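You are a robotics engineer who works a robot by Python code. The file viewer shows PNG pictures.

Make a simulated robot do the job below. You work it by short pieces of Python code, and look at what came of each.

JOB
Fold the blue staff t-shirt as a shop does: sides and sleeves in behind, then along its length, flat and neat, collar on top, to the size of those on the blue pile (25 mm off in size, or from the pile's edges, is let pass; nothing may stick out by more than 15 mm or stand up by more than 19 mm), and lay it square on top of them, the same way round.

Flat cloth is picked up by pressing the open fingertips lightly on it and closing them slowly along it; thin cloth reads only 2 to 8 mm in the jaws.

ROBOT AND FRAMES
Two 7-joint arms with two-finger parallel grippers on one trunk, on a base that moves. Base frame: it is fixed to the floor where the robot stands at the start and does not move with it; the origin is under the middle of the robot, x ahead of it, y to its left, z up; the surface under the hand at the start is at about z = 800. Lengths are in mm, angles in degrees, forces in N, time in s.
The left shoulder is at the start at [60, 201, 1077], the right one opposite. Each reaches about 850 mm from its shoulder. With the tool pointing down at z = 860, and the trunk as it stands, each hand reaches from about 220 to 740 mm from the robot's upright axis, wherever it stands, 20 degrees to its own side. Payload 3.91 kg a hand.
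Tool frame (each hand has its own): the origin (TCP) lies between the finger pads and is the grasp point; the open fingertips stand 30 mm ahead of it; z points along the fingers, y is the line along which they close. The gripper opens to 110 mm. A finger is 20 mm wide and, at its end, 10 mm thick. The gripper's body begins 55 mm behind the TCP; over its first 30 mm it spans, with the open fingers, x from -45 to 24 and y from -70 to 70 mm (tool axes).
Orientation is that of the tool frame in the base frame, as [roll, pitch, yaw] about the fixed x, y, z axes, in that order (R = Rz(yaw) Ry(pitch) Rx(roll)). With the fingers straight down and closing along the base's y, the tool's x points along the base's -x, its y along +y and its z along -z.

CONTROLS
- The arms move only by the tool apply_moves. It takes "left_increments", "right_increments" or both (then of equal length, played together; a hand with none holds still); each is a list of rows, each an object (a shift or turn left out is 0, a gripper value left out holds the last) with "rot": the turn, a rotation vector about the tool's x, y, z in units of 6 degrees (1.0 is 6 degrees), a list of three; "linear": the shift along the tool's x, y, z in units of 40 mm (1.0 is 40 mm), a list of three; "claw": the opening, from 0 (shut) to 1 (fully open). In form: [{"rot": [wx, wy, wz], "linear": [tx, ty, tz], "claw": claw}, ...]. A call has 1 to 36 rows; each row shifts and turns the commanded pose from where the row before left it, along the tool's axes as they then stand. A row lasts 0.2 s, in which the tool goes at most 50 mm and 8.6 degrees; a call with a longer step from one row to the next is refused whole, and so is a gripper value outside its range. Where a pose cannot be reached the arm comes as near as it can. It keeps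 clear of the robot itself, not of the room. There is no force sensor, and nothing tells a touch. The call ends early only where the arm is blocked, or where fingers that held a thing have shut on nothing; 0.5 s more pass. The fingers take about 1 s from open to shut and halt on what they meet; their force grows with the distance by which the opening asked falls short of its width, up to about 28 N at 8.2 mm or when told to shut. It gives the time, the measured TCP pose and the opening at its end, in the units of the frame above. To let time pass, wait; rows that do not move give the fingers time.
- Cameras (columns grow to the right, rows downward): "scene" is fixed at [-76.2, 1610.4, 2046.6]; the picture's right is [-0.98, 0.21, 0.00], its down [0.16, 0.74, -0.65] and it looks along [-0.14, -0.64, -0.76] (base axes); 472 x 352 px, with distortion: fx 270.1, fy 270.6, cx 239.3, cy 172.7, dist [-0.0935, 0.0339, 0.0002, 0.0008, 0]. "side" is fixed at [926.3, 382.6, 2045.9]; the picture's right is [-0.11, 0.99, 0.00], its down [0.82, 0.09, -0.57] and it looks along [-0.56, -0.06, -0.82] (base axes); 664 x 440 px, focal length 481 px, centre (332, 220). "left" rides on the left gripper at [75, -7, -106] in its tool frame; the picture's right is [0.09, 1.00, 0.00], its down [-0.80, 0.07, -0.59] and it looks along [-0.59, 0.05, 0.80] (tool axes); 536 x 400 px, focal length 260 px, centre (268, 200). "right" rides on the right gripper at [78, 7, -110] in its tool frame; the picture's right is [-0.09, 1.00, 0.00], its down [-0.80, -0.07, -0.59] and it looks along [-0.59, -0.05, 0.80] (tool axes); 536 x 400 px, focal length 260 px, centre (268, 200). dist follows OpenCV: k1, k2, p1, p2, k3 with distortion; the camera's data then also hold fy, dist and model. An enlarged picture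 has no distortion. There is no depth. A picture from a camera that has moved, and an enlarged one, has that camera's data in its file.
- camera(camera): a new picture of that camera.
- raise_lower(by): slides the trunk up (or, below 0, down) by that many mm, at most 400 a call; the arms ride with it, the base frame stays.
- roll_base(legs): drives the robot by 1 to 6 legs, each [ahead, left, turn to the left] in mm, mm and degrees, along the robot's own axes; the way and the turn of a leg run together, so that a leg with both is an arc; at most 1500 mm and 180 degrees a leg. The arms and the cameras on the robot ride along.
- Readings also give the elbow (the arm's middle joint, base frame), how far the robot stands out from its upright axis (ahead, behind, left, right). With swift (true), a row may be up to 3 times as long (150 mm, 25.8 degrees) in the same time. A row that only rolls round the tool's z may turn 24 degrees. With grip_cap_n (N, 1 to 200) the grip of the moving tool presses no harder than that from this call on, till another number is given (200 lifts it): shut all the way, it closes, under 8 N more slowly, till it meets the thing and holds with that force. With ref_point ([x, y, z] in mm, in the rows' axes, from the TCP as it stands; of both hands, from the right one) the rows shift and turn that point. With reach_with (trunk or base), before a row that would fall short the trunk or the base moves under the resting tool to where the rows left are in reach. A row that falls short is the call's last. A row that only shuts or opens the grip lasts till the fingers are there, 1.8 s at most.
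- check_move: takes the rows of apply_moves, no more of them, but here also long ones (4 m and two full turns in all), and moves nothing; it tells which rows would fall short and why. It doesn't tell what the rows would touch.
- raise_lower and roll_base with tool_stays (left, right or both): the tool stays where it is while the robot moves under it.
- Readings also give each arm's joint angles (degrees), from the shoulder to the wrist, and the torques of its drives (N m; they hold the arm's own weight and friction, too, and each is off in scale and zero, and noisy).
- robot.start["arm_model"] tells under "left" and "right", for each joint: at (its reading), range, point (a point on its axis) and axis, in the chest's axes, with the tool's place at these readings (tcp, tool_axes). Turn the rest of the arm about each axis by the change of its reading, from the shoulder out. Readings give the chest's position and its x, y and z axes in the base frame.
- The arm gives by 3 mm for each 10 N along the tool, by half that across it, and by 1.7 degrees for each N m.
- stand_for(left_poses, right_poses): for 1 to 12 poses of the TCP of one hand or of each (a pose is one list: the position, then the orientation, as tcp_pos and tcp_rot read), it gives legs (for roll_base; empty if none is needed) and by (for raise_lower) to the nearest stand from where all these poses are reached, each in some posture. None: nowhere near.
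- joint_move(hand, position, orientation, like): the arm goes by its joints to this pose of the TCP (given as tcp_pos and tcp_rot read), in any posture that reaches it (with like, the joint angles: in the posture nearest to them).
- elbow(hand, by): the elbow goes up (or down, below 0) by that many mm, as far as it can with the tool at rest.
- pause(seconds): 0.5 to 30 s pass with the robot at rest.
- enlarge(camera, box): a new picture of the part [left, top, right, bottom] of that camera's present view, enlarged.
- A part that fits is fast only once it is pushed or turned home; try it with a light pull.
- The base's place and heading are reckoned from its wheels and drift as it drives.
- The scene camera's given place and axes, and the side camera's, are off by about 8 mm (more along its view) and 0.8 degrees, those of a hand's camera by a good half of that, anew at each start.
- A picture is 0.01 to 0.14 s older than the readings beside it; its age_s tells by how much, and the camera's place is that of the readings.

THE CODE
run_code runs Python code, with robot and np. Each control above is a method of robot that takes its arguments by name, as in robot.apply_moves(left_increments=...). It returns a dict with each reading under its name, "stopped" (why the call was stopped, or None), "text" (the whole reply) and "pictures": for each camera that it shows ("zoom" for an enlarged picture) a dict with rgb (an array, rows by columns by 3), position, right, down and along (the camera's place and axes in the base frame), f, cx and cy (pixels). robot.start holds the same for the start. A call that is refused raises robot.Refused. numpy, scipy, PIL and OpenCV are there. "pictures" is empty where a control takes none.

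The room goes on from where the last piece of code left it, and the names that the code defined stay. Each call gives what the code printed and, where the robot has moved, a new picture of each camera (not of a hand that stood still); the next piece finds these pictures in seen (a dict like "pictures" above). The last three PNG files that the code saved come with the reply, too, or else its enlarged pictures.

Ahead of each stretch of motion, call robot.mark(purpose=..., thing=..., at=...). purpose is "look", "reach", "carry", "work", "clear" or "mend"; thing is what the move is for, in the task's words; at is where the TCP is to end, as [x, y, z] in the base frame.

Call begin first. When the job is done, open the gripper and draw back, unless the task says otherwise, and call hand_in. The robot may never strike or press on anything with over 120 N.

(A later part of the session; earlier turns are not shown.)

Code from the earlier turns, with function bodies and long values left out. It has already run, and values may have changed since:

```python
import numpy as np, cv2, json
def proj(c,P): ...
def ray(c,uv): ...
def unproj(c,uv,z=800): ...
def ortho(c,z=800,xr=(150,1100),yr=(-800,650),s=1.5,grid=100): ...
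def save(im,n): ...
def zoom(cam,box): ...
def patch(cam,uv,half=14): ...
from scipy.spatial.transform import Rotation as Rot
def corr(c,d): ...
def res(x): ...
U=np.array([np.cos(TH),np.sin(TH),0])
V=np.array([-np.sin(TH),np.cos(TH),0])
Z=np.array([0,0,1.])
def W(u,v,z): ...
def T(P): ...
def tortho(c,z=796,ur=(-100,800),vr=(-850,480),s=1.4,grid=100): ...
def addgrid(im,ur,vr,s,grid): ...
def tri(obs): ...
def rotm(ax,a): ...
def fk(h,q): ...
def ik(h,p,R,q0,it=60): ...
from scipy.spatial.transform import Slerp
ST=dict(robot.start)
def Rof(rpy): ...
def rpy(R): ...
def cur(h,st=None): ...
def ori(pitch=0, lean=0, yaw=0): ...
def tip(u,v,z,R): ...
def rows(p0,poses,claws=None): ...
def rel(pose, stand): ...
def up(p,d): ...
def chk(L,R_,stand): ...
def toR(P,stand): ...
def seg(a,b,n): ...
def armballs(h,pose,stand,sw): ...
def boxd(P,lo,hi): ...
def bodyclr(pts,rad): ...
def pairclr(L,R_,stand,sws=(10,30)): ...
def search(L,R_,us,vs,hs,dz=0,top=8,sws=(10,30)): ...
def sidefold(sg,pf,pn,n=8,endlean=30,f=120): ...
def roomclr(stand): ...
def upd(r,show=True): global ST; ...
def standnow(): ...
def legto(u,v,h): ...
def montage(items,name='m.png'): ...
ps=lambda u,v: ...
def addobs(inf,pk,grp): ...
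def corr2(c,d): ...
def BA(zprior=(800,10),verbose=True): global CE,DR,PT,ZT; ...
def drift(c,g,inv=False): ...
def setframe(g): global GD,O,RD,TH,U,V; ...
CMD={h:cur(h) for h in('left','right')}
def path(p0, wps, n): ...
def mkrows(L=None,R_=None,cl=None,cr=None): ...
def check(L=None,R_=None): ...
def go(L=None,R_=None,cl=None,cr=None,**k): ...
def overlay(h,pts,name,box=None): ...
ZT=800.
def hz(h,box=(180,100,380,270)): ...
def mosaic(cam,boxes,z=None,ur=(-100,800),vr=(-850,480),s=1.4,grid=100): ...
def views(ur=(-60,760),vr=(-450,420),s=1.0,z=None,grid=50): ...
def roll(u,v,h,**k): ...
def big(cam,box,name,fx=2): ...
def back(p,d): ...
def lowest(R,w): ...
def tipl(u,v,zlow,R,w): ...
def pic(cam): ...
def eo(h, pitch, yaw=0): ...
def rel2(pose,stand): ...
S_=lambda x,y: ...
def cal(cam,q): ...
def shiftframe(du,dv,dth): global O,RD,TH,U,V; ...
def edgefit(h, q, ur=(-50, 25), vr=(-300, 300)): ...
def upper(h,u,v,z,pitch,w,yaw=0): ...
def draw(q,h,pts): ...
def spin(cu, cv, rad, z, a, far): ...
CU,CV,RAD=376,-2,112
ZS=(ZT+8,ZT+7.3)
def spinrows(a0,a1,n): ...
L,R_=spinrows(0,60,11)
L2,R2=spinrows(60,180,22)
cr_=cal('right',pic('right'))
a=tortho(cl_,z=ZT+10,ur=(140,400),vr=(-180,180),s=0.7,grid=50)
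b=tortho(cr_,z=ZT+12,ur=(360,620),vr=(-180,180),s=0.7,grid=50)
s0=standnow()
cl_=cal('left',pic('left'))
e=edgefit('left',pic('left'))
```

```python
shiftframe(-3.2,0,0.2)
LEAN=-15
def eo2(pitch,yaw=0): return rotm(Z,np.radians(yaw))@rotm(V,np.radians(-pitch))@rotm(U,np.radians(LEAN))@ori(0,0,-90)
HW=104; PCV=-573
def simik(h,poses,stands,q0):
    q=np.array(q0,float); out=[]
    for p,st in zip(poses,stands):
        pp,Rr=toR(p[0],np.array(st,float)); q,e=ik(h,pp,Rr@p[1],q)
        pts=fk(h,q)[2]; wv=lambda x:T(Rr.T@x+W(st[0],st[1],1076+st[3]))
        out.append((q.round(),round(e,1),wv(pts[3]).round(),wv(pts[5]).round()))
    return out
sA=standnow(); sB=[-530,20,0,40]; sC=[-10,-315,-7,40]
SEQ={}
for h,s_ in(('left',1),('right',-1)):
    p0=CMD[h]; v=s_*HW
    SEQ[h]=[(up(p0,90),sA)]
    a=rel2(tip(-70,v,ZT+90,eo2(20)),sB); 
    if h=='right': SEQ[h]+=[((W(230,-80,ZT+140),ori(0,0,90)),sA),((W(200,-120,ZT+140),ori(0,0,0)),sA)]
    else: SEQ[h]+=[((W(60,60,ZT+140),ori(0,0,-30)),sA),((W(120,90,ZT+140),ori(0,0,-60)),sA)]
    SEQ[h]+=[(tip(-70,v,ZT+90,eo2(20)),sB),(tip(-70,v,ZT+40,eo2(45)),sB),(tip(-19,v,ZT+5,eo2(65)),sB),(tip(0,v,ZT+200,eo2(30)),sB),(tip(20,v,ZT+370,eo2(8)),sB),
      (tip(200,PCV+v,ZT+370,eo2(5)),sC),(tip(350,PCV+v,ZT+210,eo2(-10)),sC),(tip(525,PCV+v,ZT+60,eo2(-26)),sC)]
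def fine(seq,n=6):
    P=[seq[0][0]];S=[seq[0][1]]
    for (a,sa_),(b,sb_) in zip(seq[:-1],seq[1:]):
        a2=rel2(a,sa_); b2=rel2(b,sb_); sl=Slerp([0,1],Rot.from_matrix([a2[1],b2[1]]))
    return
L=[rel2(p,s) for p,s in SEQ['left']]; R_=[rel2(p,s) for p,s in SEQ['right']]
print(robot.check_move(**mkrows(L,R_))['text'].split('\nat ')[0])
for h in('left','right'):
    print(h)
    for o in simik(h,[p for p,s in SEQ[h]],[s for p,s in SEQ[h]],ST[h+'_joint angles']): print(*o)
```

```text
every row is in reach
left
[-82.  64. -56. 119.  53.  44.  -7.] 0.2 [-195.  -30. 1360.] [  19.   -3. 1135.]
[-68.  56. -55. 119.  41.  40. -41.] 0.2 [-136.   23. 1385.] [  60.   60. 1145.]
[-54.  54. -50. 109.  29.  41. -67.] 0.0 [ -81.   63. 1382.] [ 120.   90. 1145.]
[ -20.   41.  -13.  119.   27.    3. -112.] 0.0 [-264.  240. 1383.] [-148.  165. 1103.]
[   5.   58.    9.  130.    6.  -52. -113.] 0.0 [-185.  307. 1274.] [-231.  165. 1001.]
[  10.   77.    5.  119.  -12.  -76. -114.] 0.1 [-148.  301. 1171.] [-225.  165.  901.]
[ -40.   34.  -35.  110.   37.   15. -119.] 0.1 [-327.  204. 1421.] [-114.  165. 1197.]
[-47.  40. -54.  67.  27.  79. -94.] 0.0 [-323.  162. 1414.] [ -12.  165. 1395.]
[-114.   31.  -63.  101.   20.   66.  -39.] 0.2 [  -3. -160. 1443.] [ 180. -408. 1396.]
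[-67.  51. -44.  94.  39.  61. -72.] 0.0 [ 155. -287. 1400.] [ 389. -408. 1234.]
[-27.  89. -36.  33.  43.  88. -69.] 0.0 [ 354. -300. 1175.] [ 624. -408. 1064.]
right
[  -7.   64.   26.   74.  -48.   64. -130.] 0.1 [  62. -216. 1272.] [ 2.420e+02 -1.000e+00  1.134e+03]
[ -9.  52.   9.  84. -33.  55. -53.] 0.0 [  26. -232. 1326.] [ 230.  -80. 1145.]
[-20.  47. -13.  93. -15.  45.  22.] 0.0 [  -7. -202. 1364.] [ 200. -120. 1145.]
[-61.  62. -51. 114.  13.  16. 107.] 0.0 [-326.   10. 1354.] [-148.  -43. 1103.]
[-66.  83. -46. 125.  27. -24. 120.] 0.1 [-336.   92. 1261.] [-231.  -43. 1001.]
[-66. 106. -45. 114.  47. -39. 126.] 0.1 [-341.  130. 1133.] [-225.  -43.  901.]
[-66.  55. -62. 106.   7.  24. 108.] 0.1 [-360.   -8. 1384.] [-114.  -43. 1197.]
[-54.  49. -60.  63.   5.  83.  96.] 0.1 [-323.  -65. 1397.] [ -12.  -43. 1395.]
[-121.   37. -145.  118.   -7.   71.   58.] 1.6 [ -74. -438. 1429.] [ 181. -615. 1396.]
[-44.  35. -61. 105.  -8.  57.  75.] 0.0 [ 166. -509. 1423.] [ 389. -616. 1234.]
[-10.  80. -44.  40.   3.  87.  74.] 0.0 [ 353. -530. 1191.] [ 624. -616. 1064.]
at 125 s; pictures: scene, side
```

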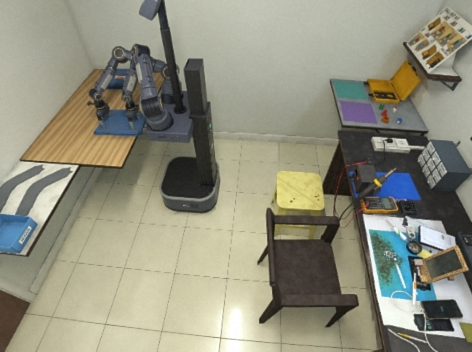

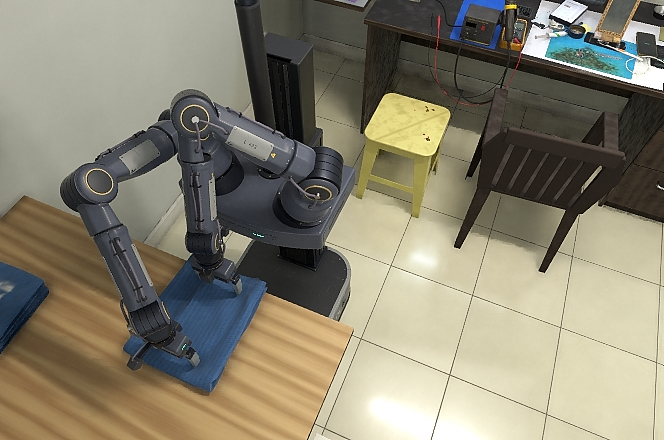

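```python
pl,pr=CMD['left'],CMD['right']
sh=lambda p,du,dz:(p[0]+du*U+dz*Z,p[1])
L=[sh(pl,-5,-1.5),sh(pl,-11,-1.5),sh(pl,-14,-1.5),sh(pl,-14,-1.5),sh(pl,-14,10),sh(pl,-12,35),sh(pl,-6,65)]
R_=[sh(pr,-5,-1.5),sh(pr,-11,-1.5),sh(pr,-14,-1.5),sh(pr,-14,-1.5),sh(pr,-14,10),sh(pr,-14,35),sh(pr,-14,65)]
sB=[-530,20,0,40]
hl=rel2(tip(-72,HW,ZT+95,eo2(40)),sB); hr=rel2(tip(-72,-HW,ZT+95,eo2(40)),sB)
L2=path(L[-1],[tip(70,85,ZT+115,ori(0,0,-45)),tip(130,100,ZT+110,eo2(5)),hl],36)
R2=path(R_[-1],[tip(222,-60,ZT+100,ori(0,0,100)),tip(205,-115,ZT+110,ori(0,0,20)),tip(180,-128,ZT+108,rotm(V,np.radians(-12))@rotm(U,np.radians(-8))@ori(0,0,-50)),hr],36)
def path_lin(p0,wps,n):
    from scipy.interpolate import PchipInterpolator
    P=np.array([p0[0]]+[w[0] for w in wps]); Rs=Rot.from_matrix([p0[1]]+[w[1] for w in wps])
    d=np.degrees((Rs[1:]*Rs[:-1].inv()).magnitude()); s=np.r_[0,np.cumsum(d)]/d.sum(); t=np.clip(np.arange(1,n+1)/n,0,s[-1])
    f=PchipInterpolator(s,P); sl=Slerp(s,Rs); return [(f(x),sl(x).as_matrix()) for x in t]
R2=path_lin(R_[-1],[tip(222,-60,ZT+100,ori(0,0,100)),tip(205,-115,ZT+110,ori(0,0,20)),tip(180,-128,ZT+108,rotm(V,np.radians(-12))@rotm(U,np.radians(-8))@ori(0,0,-50)),hr],36)
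check(L+L2[2::3],R_+R2[2::3])
print(max(np.linalg.norm(x['rot'])*6 for x in rows(R_[-1],R2)))
if robot.check_move(**mkrows(L+L2[2::3],R_+R2[2::3]))['text'].startswith('every') and max(np.linalg.norm(x['rot'])*6 for x in rows(R_[-1],R2))<8.55:
    r=go(L,R_)
    robot.mark(purpose='reach',thing='collar end of the folded blue staff t-shirt',at=[float(x) for x in tip(-19,HW,ZT+5,eo2(62))[0]])
    r=go(L2,R2,0.82,0.82)
    if not r['stopped']: r=roll(*sB[:3])
    print(T(ST['left_elbow']),T(ST['right_elbow']))
```

```text
left_increments max step 30.6 13.1
right_increments max step 30.0 23.8
every row is in reach
7.92322981941663
stopped: None clock 126.9 stand [-297.8   -1.3    0.3   40.8]
left tip [ 14.2  -2.3 874.9] w 109.6 q [-80.3, 65.9, -52.6, 120.9, 57.1, 39.4, -9.8]
right tip [228.3  -1.6 874.5] w 109.9 q [-7.3, 64.0, 24.2, 78.3, -49.1, 59.5, -126.8]
left err [-0.2 -0.1  0.1] 0.0 tq [-2.76, -11.53, -3.18, -2.26, 0.05, -0.02, -0.05]
right err [-0.3  0.   0.1] 0.2 tq [-5.87, -17.35, 4.09, -3.77, -0.04, -0.02, -0.01]
stopped: None clock 135.3 stand [-297.8   -1.3    0.3   41.2]
left tip [159.3  86.  894.5] w 90.5 q [2.2, 43.7, 11.4, 133.0, 17.7, -36.1, -117.3]
right tip [ 160.4 -122.1  895. ] w 89.9 q [-69.2, 69.1, -51.0, 127.5, 28.7, -12.7, 107.3]
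left err [-0.2  0.8 -0.5] 0.4 tq [-5.29, -12.42, 2.1, -1.4, -0.23, -0.57, -0.03]
right err [-0.4  0.5  0. ] 0.1 tq [-2.71, -10.94, -3.08, -1.25, 0.01, -0.71, 0.0]
stopped: None clock 137.4 stand [-5.243e+02  1.620e+01  3.000e-01  4.130e+01]
left tip [-73.1 106.1 894.6] w 90.5 q [2.3, 43.9, 11.5, 133.2, 17.5, -36.7, -117.2]
right tip [ -71.3 -102.5  895.2] w 89.9 q [-69.1, 69.0, -51.0, 127.5, 28.6, -12.7, 107.2]
[-236.56610404  313.94338675 1343.        ] [-356.14481719   54.10125899 1332.        ]
at 137 s; pictures: scene, right, left, side
```

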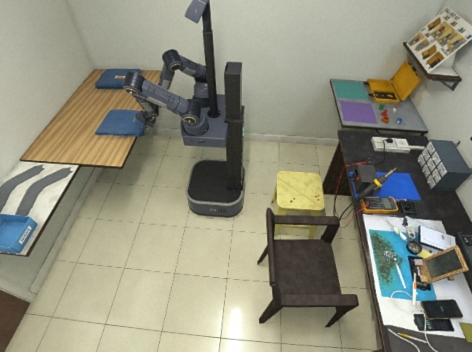

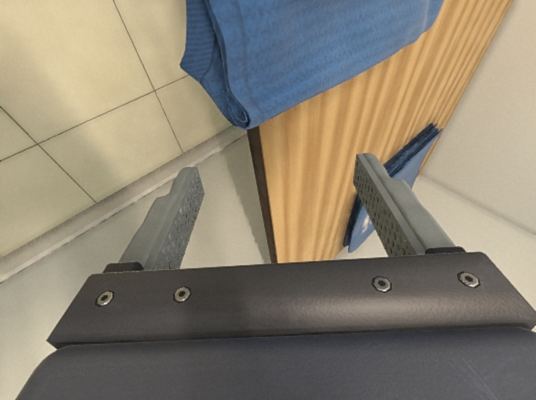

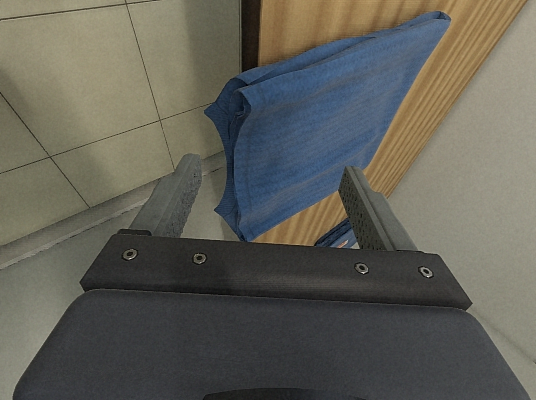

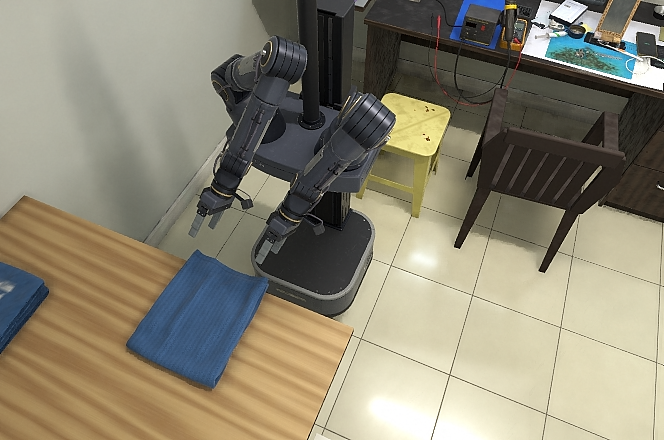

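```python
for h in('left','right'):
    e=edgefit(h,seen[h],vr=(-600,300)); print(h,e[::2].round(1).tolist())
qa=zoom('left',[170,50,330,250]); qb=zoom('right',[150,0,330,150]); save(np.hstack([qa['rgb'],qb['rgb']]),'m.png')
qs_=zoom('scene',[110,100,160,142]); save(cv2.resize(qs_['rgb'],None,fx=2,fy=2,interpolation=cv2.INTER_CUBIC),'z1.png')
save(mosaic('side',[[0,200,380,440],[110,240,290,400]],z=ZT+15,ur=(-100,350),vr=(-220,220),s=0.6,grid=50),'t2.png')
```

```text
left [[167.5, -14.5], [147.5, -14.8], [127.5, -14.5], [-202.5, 3.0], [-222.5, 20.5]]
right [[-152.5, -9.8], [-172.5, -9.8], [-192.5, -9.2], [-212.5, -8.8], [-232.5, -9.0], [-252.5, -8.2], [-272.5, -8.2], [-292.5, -8.2], [-312.5, -8.0], [-332.5, -7.8], [-352.5, -7.5], [-372.5, -7.0], [-392.5, -6.5], [-412.5, -5.8], [-432.5, -6.8], [-452.5, -6.0], [-472.5, -4.0], [-492.5, 10.5]]
at 137 s; pictures: m.png, z1.png, t2.png
```

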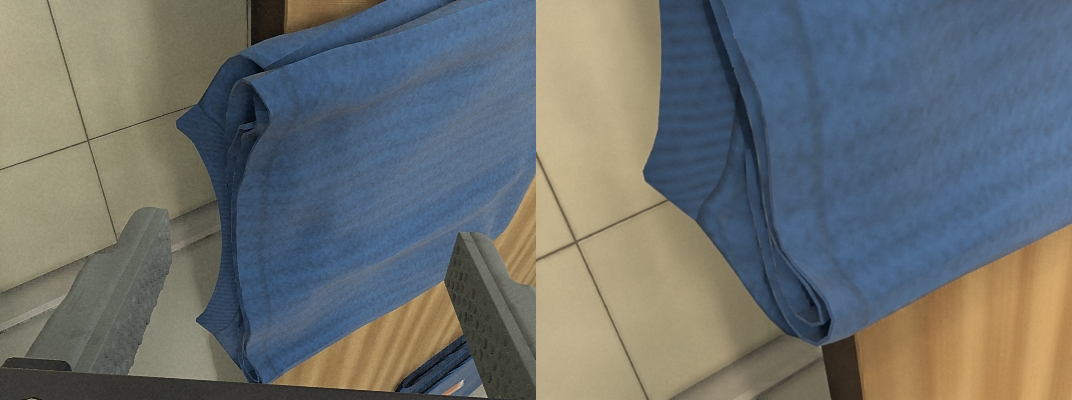

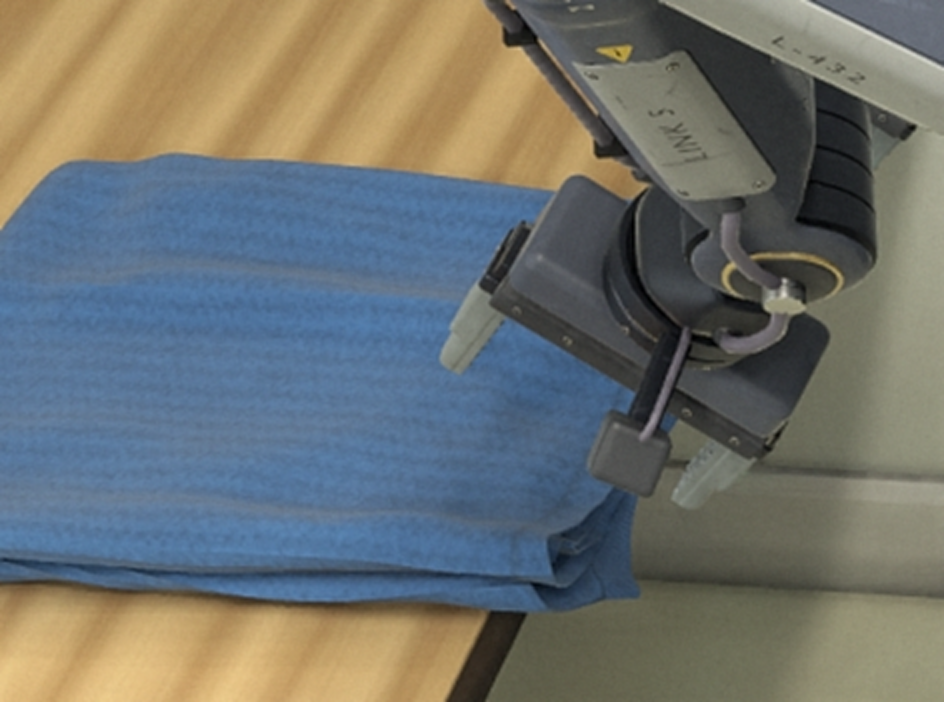

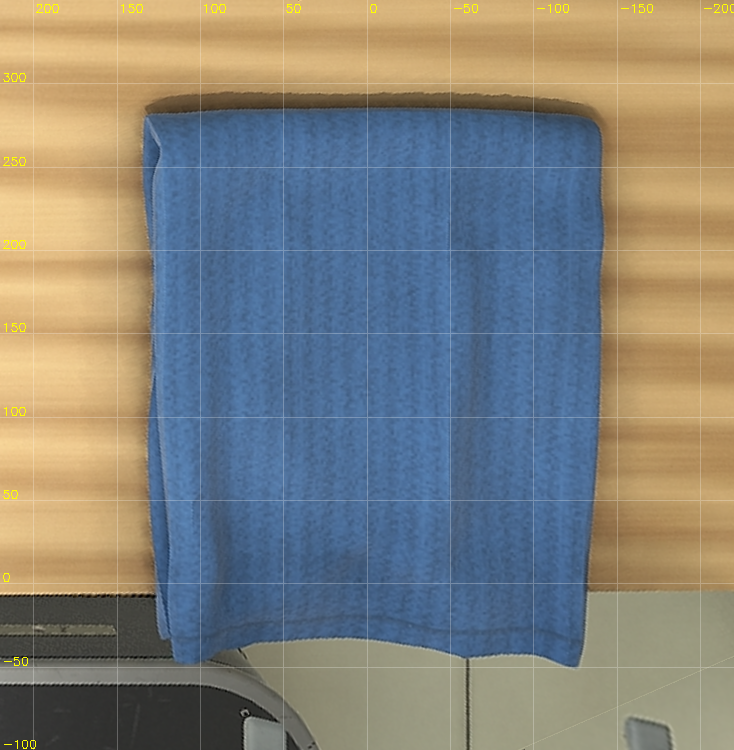

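```python
ca=cal('left',qa); cb=cal('right',qb)
shiftframe(0,0,0.55)
cs_=cal('scene',qs_)
for n,o in(('collar tip R',[(ca,(196,319)),(cb,(107,176))]),('corner R',[(ca,(258,381)),(cb,(291,338))]),('collar tip L',[(ca,(176,123)),(cs_,(638/2,597/2))]),('shoulder/collar L',[(ca,(199,104)),(cs_,(605/2,598/2))]),
   ('chest corner L',[(ca,(238,56)),(cs_,(543/2,608/2))]),('hem corner L low',[(ca,(240,80)),(cs_,(555/2,582/2))]),('hem corner L top',[(ca,(268,112)),(cs_,(548/2,538/2))])):
    P,e=tri(o); print(n,(T(P)-[0,0,ZT]).round(1),e)
for zz in(0,-10,15,28): print(zz,T(unproj(cb,(161,218),ZT+zz)).round(),T(unproj(cb,(285,344),ZT+zz)).round(),T(unproj(cb,(296,318),ZT+zz)).round())
print(T(ca['position']),T(cb['position']))
```

```text
collar tip R [-59.8 -79.  -26.9] [array([ 0.8, -0.3]), array([-2.1,  0.7])]
corner R [ -37.8 -124.2   20.2] [array([ 1.6, -0.2]), array([-3.8,  0.9])]
collar tip L [-53.6  74.5 -32.2] [array([-0.9,  0.5]), array([-0.5,  0.1])]
shoulder/collar L [-47.   89.4 -19.7] [array([-1.6,  0.4]), array([-0.8, -0.1])]
chest corner L [-36.  118.   -0.6] [array([ 0.5, -0.1]), array([0.4, 0.1])]
hem corner L low [-45.  117.   13.9] [array([ 0.2, -0.1]), array([0.3, 0.1])]
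hem corner L top [-50.2 118.5  39.9] [array([ 0.2, -0. ]), array([0.3, 0.1])]
0 [-59. -83. 800.] [ -26. -143.  800.] [ -20. -135.  800.]
-10 [-54. -88. 790.] [ -20. -151.  790.] [ -13. -143.  790.]
15 [-65. -75. 815.] [ -36. -130.  815.] [ -30. -123.  815.]
28 [-71. -69. 828.] [ -44. -119.  828.] [ -38. -113.  828.]
[-153.68129798  227.33000069  978.82217239] [-138.17462157    8.47624991  978.21508171]
at 137 s; pictures: none, as the robot has not moved
```

```python
VG={'left':101,'right':-109}; PP={};PC={}
for h in VG:
    v=VG[h]
    PP[h]=path(CMD[h],[tip(-63,v+6,ZT+50,eo2(50)),tip(-42,v+6,ZT+10,eo2(59)),tip(-22,v+3,ZT+2,eo2(63)),tip(-8,v,ZT+2,eo2(64))],10)
    PC[h]=[tip(-8,v,ZT+2,eo2(64)),tip(-11,v,ZT+3,eo2(64)),tip(-15,v,ZT+4,eo2(64)),tip(-19,v,ZT+5,eo2(64)),tip(-19,v,ZT+5,eo2(64))]
check(PP['left']+PC['left'],PP['right']+PC['right'])
if robot.check_move(**mkrows(PP['left']+PC['left'],PP['right']+PC['right']))['text'].startswith('every'):
    r=go(PP['left'],PP['right'],0.95,0.95)
    qa=zoom('left',[140,60,420,270]); qb=zoom('right',[140,60,420,270]); save(np.hstack([qa['rgb'],qb['rgb']]),'m.png'); big('side',[170,220,300,310],'z1.png',1.4)
```

```text
left_increments max step 17.2 3.1
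right_increments max step 17.1 3.1
every row is in reach
stopped: None clock 139.9 stand [-5.241e+02  2.120e+01 -2.000e-01  4.160e+01]
left tip [ -7.9 100.8 802.1] w 104.7 q [9.6, 76.7, 5.7, 117.3, -10.2, -73.4, -114.0]
right tip [  -7.3 -109.6  801.9] w 104.1 q [-59.3, 101.0, -43.1, 113.4, 44.7, -44.6, 120.0]
left err [ 0.1 -0.1  0.1] 0.1 tq [-5.36, -14.71, 2.14, 0.9, -0.58, -0.81, -0.01]
right err [ 0.7 -0.7 -0.1] 0.3 tq [-4.07, -14.61, -4.13, 1.52, 0.44, -0.88, 0.04]
at 140 s; pictures: scene, right, left, side, m.png, z1.png
```

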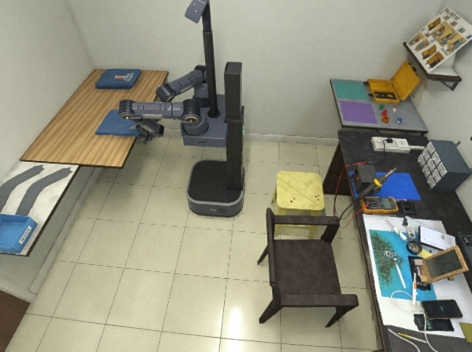

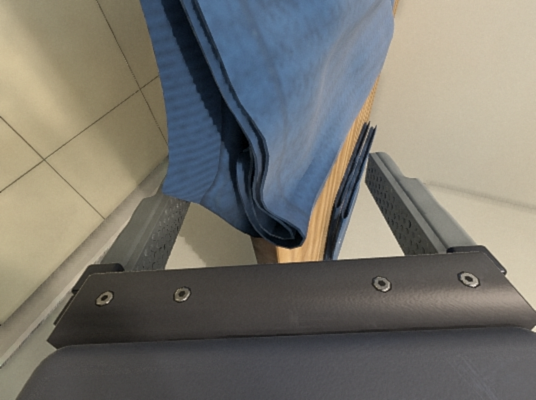

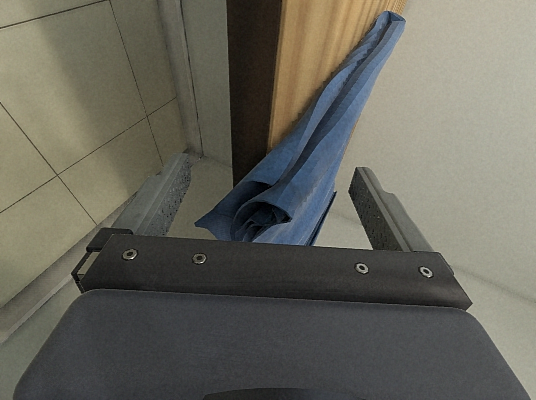

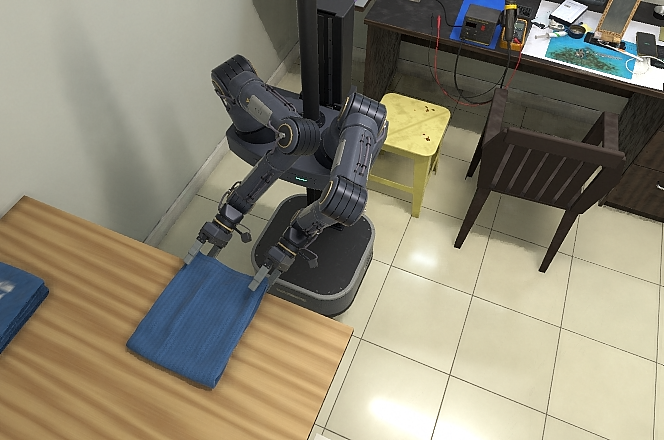

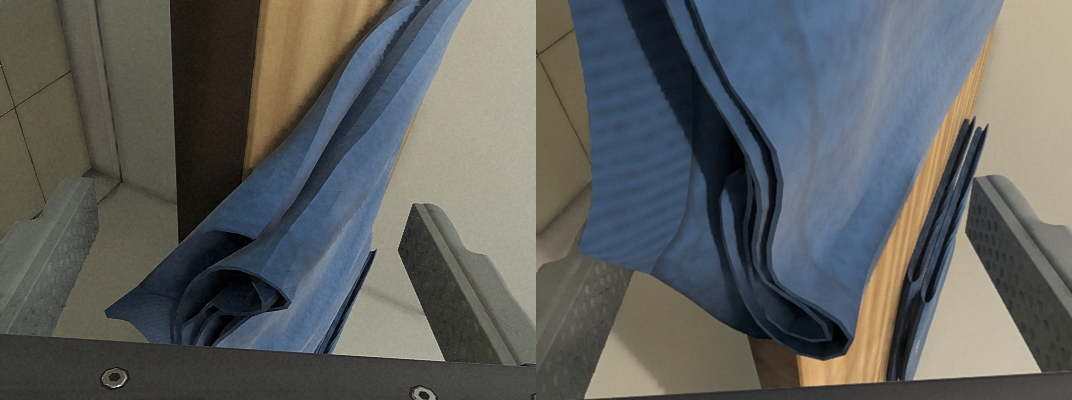

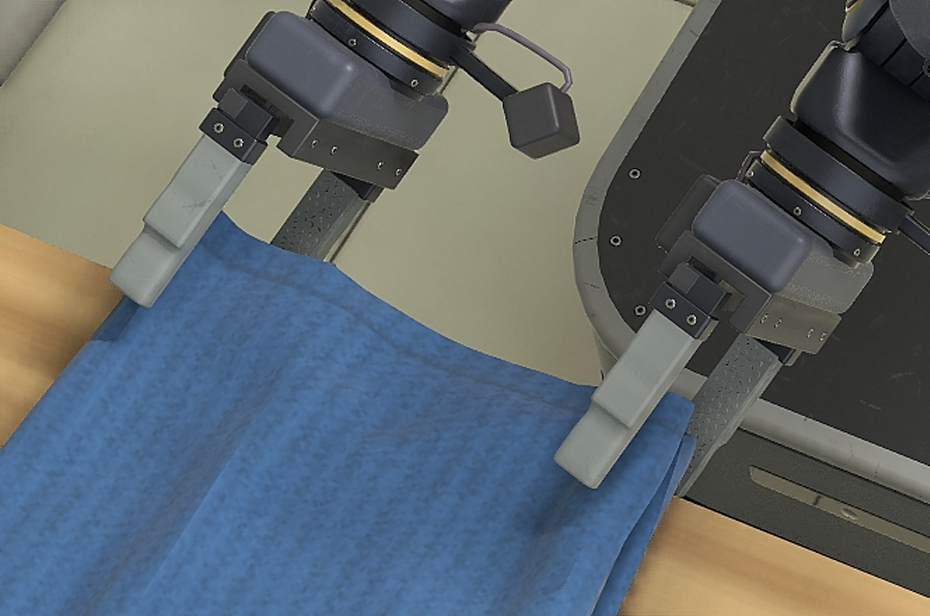

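```python
VG={'left':99,'right':-106}; PC={}
for h in VG:
    v=VG[h]
    PC[h]=[tip(u,v,ZT+z_,eo2(64)) for u,z_ in((-8,2),(-8.5,2.2),(-9,2.4),(-9.5,2.6),(-12,3),(-15,4),(-17.5,4.6),(-19,5),(-19,5))]
cl=[0.8,0.65,0.5,0.5,0.38,0.26,0.14,0,0]
r=go(PC['left'],PC['right'],cl,cl)
qa=zoom('left',[180,100,400,265]); qb=zoom('right',[160,100,380,265]); save(np.hstack([qa['rgb'],qb['rgb']]),'m.png'); big('side',[170,220,300,310],'z1.png',1.4)
```

```text
stopped: None clock 143.4 stand [-5.24e+02  2.13e+01 -2.00e-01  4.17e+01]
left tip [-17.2  99.2 807.8] w 7.8 q [9.8, 77.0, 6.2, 119.2, -10.4, -76.2, -115.0]
right tip [ -17.9 -105.7  806.3] w 8.4 q [-61.1, 100.8, -41.9, 114.9, 46.8, -45.2, 119.4]
left err [1.6 0.2 2.4] 0.8 tq [-4.54, -10.1, 0.8, 2.15, 0.26, 0.79, 0.03]
right err [1.  0.3 1.1] 0.5 tq [-3.14, -12.02, -2.33, 1.32, 0.1, -0.02, -0.07]
at 144 s; pictures: scene, right, left, side, m.png, z1.png
```

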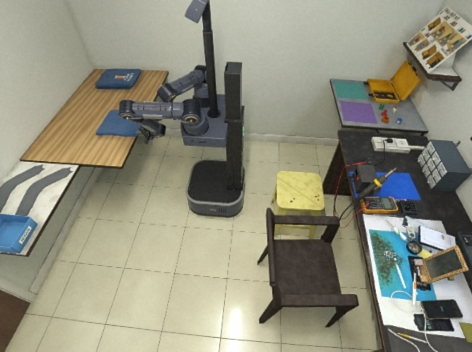

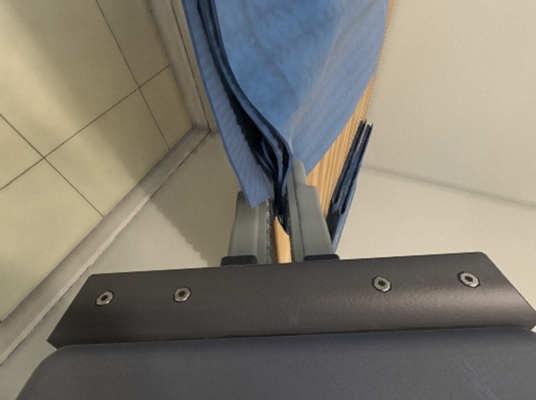

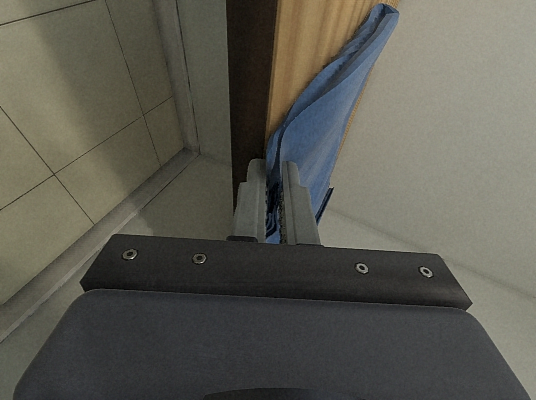

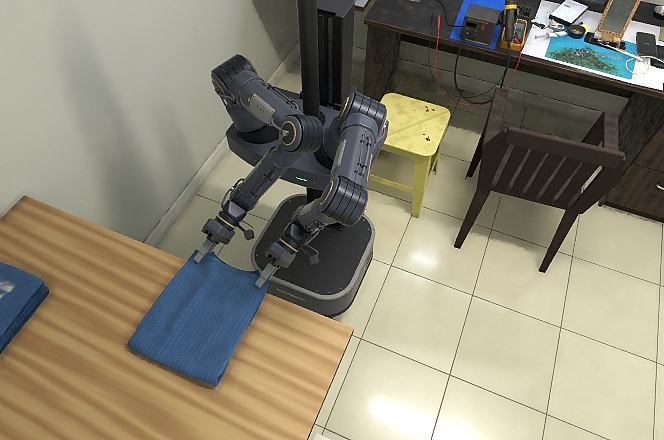

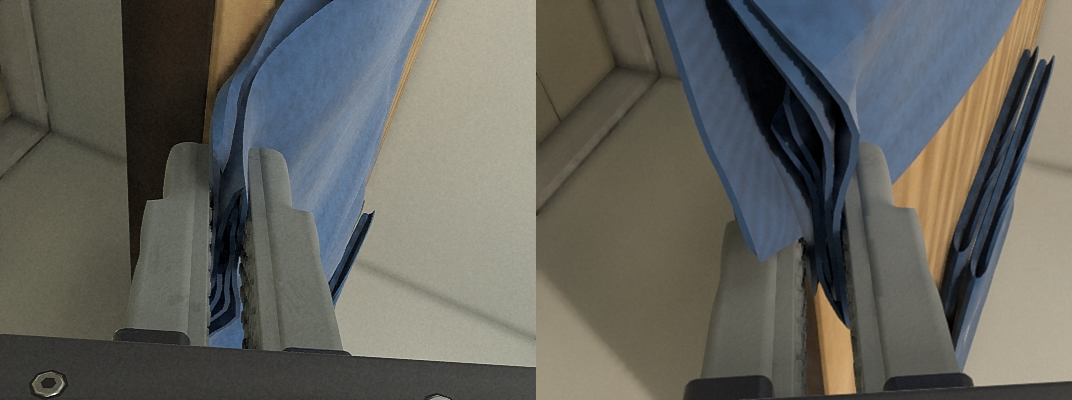

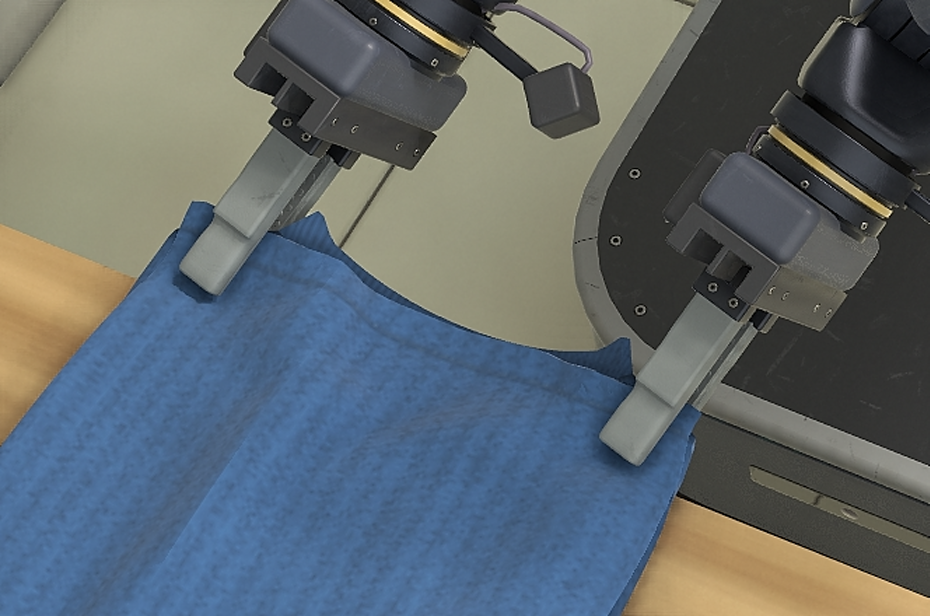

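```python
sC=[-35,-318,-7,40]; PCV=-572; GC=-3.5   # GC: bundle centre between the grips
PP={};PE={}
for h in VG:
    v=VG[h]; vv=PCV+v-GC
    c=rel2(tip(215,vv,ZT+372,eo2(2)),sC)
    mid=(0.5*(c[0]+tip(0,v,ZT+372,eo2(4))[0]),Slerp([0,1],Rot.from_matrix([eo2(4),c[1]]))(0.5).as_matrix())
    PP[h]=path(CMD[h],[tip(-19,v,ZT+60,eo2(56)),tip(-6,v,ZT+170,eo2(36)),tip(8,v,ZT+290,eo2(13)),tip(0,v,ZT+360,eo2(4))],18)
    PP[h]+=path(PP[h][-1],[mid,c],18)
    PE[h]=[rel2(p,sC) for p in(tip(200,vv,ZT+335,eo2(0)),tip(350,vv,ZT+215,eo2(-8)),tip(480,vv,ZT+95,eo2(-18)),tip(525,vv,ZT+58,eo2(-22)))]
check(PP['left'],PP['right']); print(robot.check_move(**mkrows(PP['left'][1::2]+PE['left'],PP['right'][1::2]+PE['right']))['text'].split('\nat ')[0])
if robot.check_move(**mkrows(PP['left'],PP['right']))['text'].startswith('every'):
    robot.mark(purpose='carry',thing='folded blue staff t-shirt to the blue pile',at=[float(x) for x in tip(525,PCV+102,ZT+58,eo2(-22))[0]])
    r=go(PP['left'],PP['right'])
    for h in VG: print(h,'elbow in robot frame',toR(np.array(ST[h+'_elbow']),standnow())[0].round())
    print(ST['stands out']); big('scene',[120,50,220,140],'z1.png',2); big('side',[120,60,360,240],'z2.png',1.4)
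```

```text
left_increments max step 25.8 4.6
right_increments max step 25.8 4.6
every row is in reach
every row is in reach
stopped: None clock 152.1 stand [-5.24e+02  2.13e+01 -2.00e-01  4.11e+01]
left tip [-256.9  -99.4 1172.5] w 7.0 q [-104.6, 33.8, -63.6, 96.4, 25.3, 70.3, -48.1]
right tip [-233.1 -303.4 1171.6] w 7.5 q [-109.8, 32.2, -130.3, 112.0, -6.8, 72.6, 62.1]
left err [1.2 0.3 0.5] 0.3 tq [-1.38, -7.52, -2.36, -6.34, 0.21, -0.16, 0.0]
right err [ 0.7 -0.1 -0.4] 0.2 tq [-0.69, 0.98, -0.42, -7.15, -0.28, -0.1, 0.0]
left elbow in robot frame [  8. 130. 326.]
right elbow in robot frame [  -5. -138.  327.]
[350.0, 290.0, 290.0, 350.0]
at 153 s; pictures: scene, right, left, side, z1.png, z2.png
```

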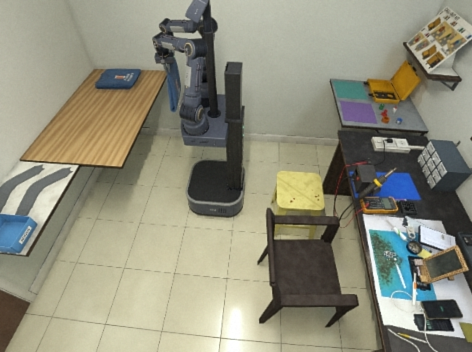

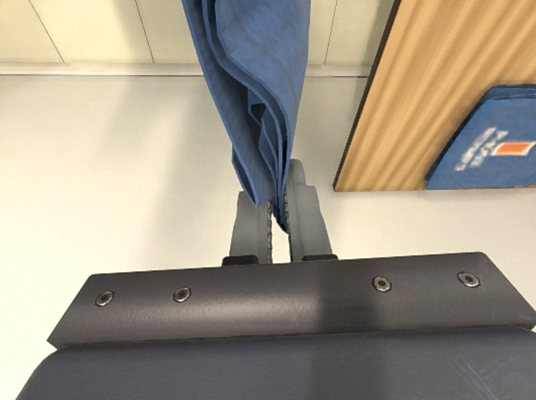

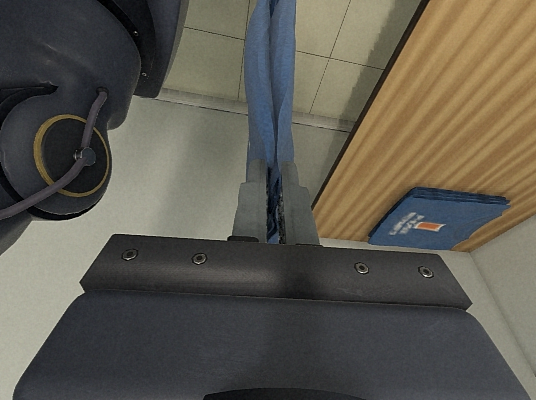

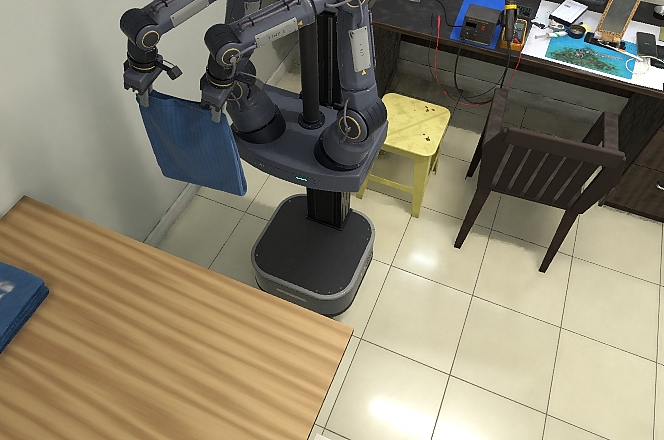

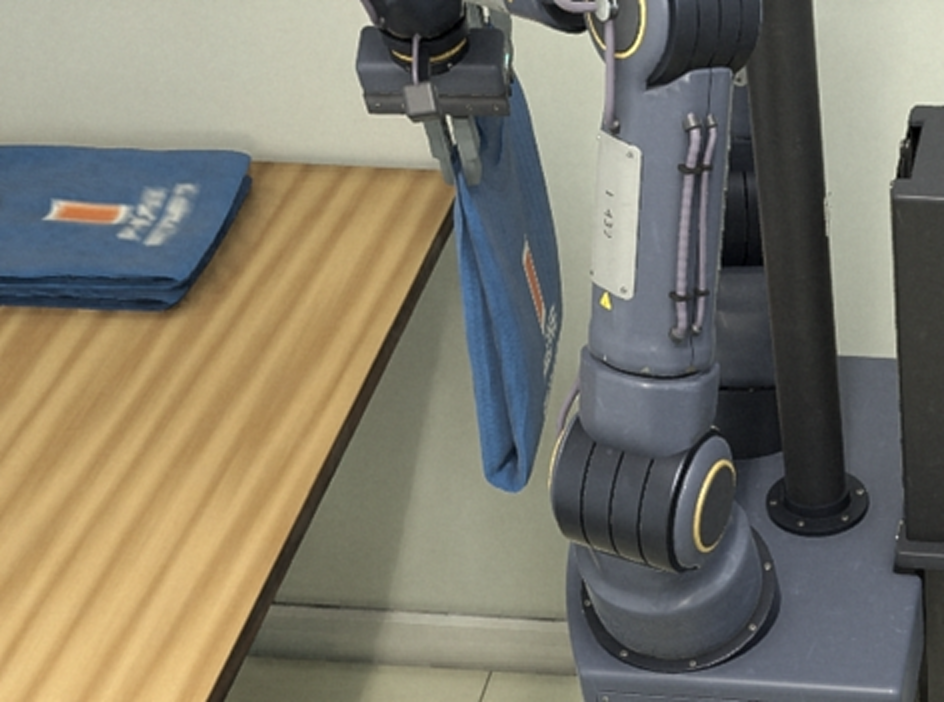

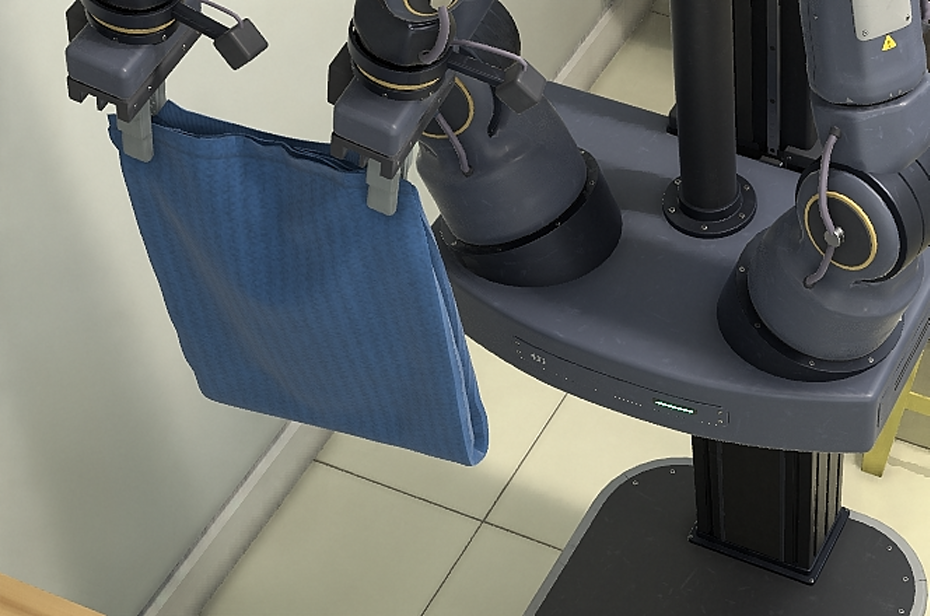

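```python
q1=cal('scene',zoom('scene',[120,50,220,140])); q2=cal('side',zoom('side',[120,60,360,240]))
P,e=tri([(q1,(510/2,490/2)),(q2,(476/1.4,463/1.4))]); print('bottom left corner',T(P).round(),e)
if T(P)[2]>850:
    r=roll(*sC[:3])
    big('scene',[70,30,180,115],'z1.png',2); big('side',[0,150,260,420],'z2.png',1.4)
```

```text
bottom left corner [-249.  -72.  871.] [array([-0.2,  0.5]), array([-0.3, -0.6])]
stopped: None clock 156.0 stand [ -31.  -311.8   -6.6   41. ]
left tip [ 220.9 -466.4 1172.1] w 7.0 q [-104.9, 33.8, -63.7, 96.5, 25.2, 70.3, -47.9]
right tip [ 221.1 -671.7 1171. ] w 7.5 q [-110.0, 32.3, -130.6, 112.1, -6.8, 72.7, 62.0]
at 157 s; pictures: scene, right, left, side, z1.png, z2.png
```

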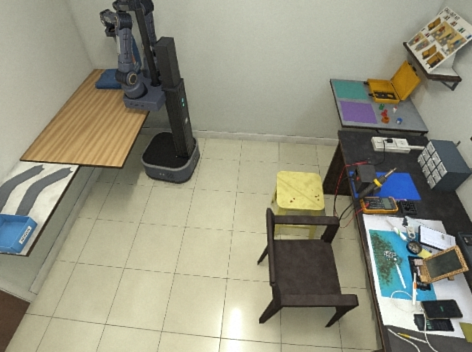

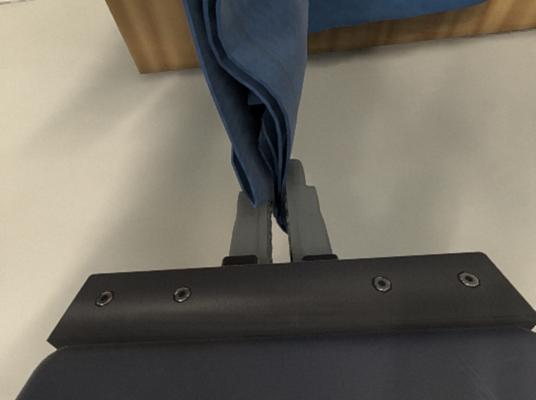

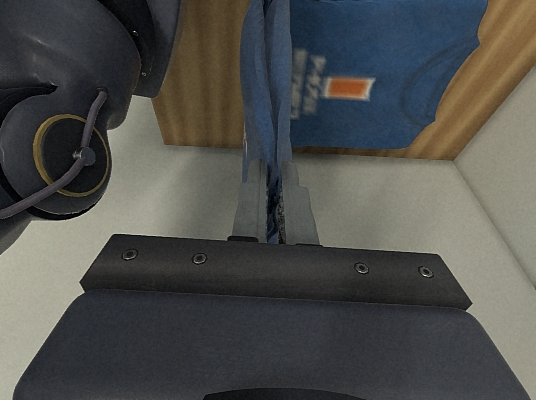

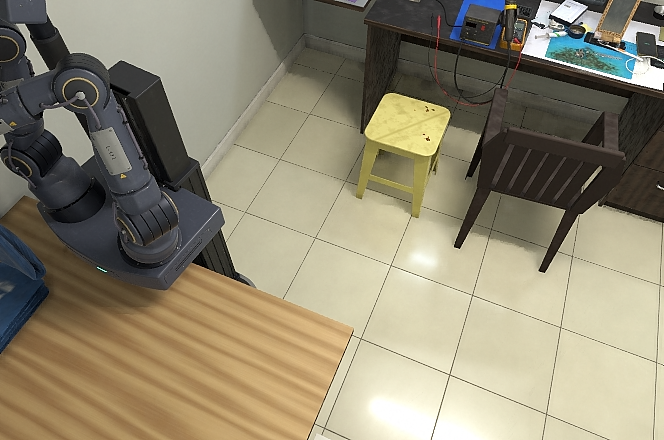

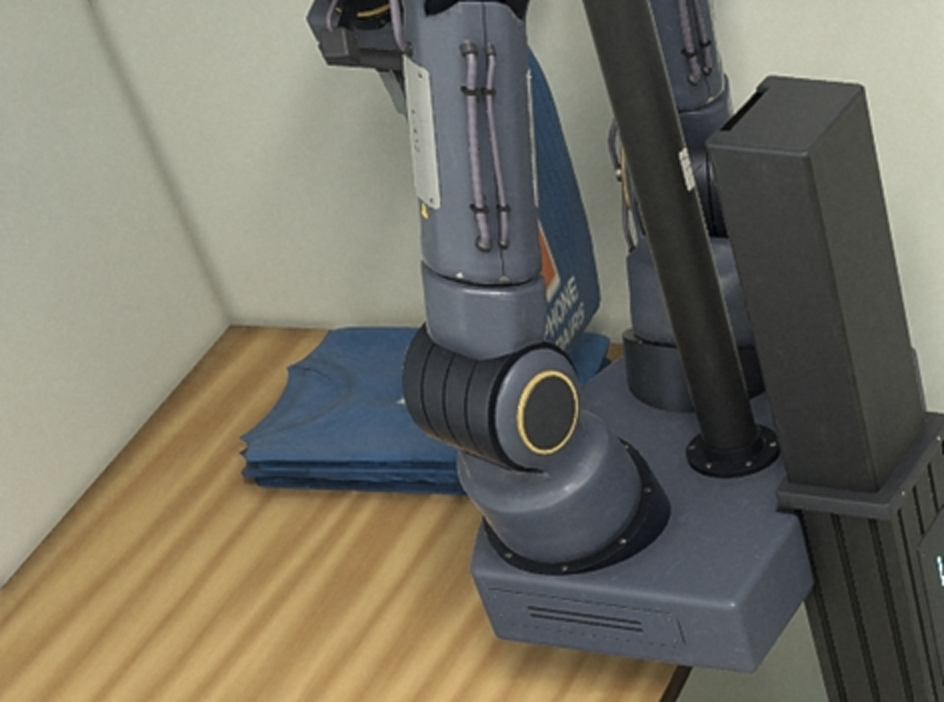

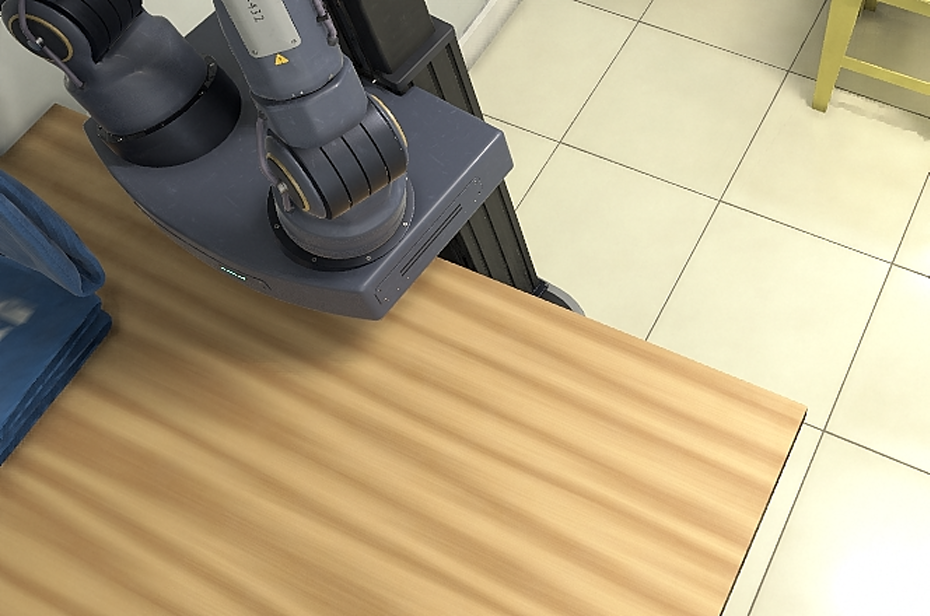

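```python
cl_=cal('left',seen['left']); cr_=cal('right',seen['right'])
qz=zoom('left',[280,0,536,190]); cz=cal('left',qz)
save(tortho(cz,z=832,ur=(180,740),vr=(-800,-380),s=0.7,grid=50),'z1.png')
for n,c_,p in(('tabNR',cl_,(164.5,144)),('tabFR',cl_,(453,160)),('tabNR r',cr_,(140,73.5)),('edge r',cr_,(536,30)),('edge r2',cr_,(340,55))): print(n,T(unproj(c_,p,ZT)).round(1))
print('cam',T(cl_['position']).round(),T(cr_['position']).round())
save(qz['rgb'],'z2.png')
```

```text
tabNR [  -5.2 -762.9  800. ]
tabFR [ 712.  -758.4  800. ]
tabNR r [  -2.3 -763.7  800. ]
edge r [ 686.3 -763.3  800. ]
edge r2 [ 354.3 -769.3  800. ]
cam [ 208. -345. 1290.] [ 218. -560. 1278.]
at 160 s; pictures: z1.png, z2.png
```

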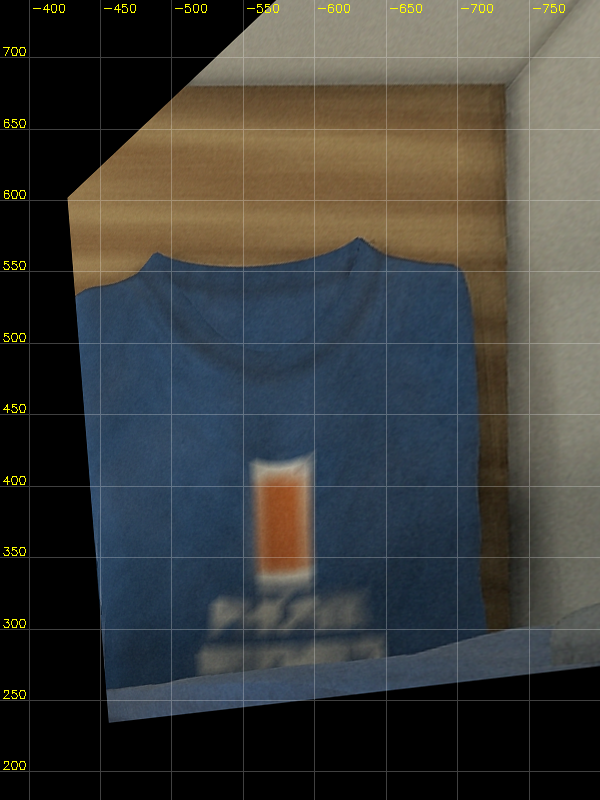

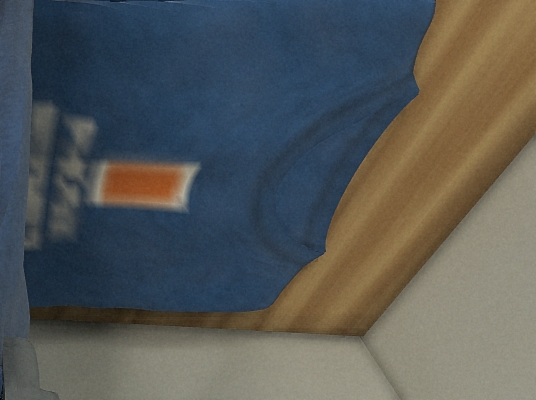

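```python
PZ=838.; PYAW=2.0
def onpile(h,x,hh,pitch):
    a=np.radians(PYAW); o=VG[h]-GC
    u=220+x*np.cos(a)-o*np.sin(a); v=-577.5+x*np.sin(a)+o*np.cos(a)
    return tip(u,v,PZ+hh,eo2(pitch,PYAW))
PA={h:path(CMD[h],[onpile(h,-16,318,3),onpile(h,-14,301,2),onpile(h,14,289,0),onpile(h,55,266,-3)],10) for h in VG}
PB={h:path(PA[h][-1],[onpile(h,120,210,-8),onpile(h,197,136,-14),onpile(h,262,68,-19),onpile(h,298,26,-22)],16) for h in VG}
check(PA['left']+PB['left'],PA['right']+PB['right'])
for h in VG:
    o=simik(h,PA[h]+PB[h],[standnow()]*26,ST[h+'_joint angles']); print(h,[ (x[2][1],x[3][0],x[3][1]) for x in o[::5]])
if robot.check_move(**mkrows(PA['left']+PB['left'],PA['right']+PB['right']))['text'].startswith('every'):
    r=go(PA['left'],PA['right']); print(T(ST['right_elbow']))
    big('side',[0,220,150,370],'z2.png',1.4); big('scene',[85,45,160,105],'z1.png',2)
```

```text
left_increments max step 26.8 1.5
right_increments max step 26.8 1.5
every row is in reach
left [(np.float64(-189.0), np.float64(202.0), np.float64(-410.0)), (np.float64(-215.0), np.float64(229.0), np.float64(-414.0)), (np.float64(-249.0), np.float64(295.0), np.float64(-411.0)), (np.float64(-295.0), np.float64(398.0), np.float64(-408.0)), (np.float64(-317.0), np.float64(515.0), np.float64(-404.0)), (np.float64(-302.0), np.float64(597.0), np.float64(-401.0))]
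right [(np.float64(-450.0), np.float64(204.0), np.float64(-616.0)), (np.float64(-486.0), np.float64(239.0), np.float64(-619.0)), (np.float64(-521.0), np.float64(302.0), np.float64(-616.0)), (np.float64(-488.0), np.float64(405.0), np.float64(-613.0)), (np.float64(-489.0), np.float64(523.0), np.float64(-609.0)), (np.float64(-514.0), np.float64(604.0), np.float64(-606.0))]
stopped: None clock 162.2 stand [ -31.6 -311.5   -6.6   40.6]
left tip [ 270.3 -471.6 1104.6] w 7.0 q [-88.7, 41.1, -56.3, 97.2, 33.3, 65.2, -58.1]
right tip [ 277.7 -676.7 1104. ] w 7.5 q [-79.5, 29.6, -99.8, 110.7, -4.9, 62.8, 64.3]
left err [-1.   1.5  0.6] 0.2 tq [-1.82, -9.47, -2.4, -6.23, 0.28, 0.02, -0.04]
right err [-0.9  1.4 -0. ] 0.3 tq [-1.95, -0.84, -0.96, -6.48, -0.27, -0.1, -0.03]
[  36.34098798 -467.90060616 1449.        ]
at 163 s; pictures: scene, right, left, side, z2.png, z1.png
```

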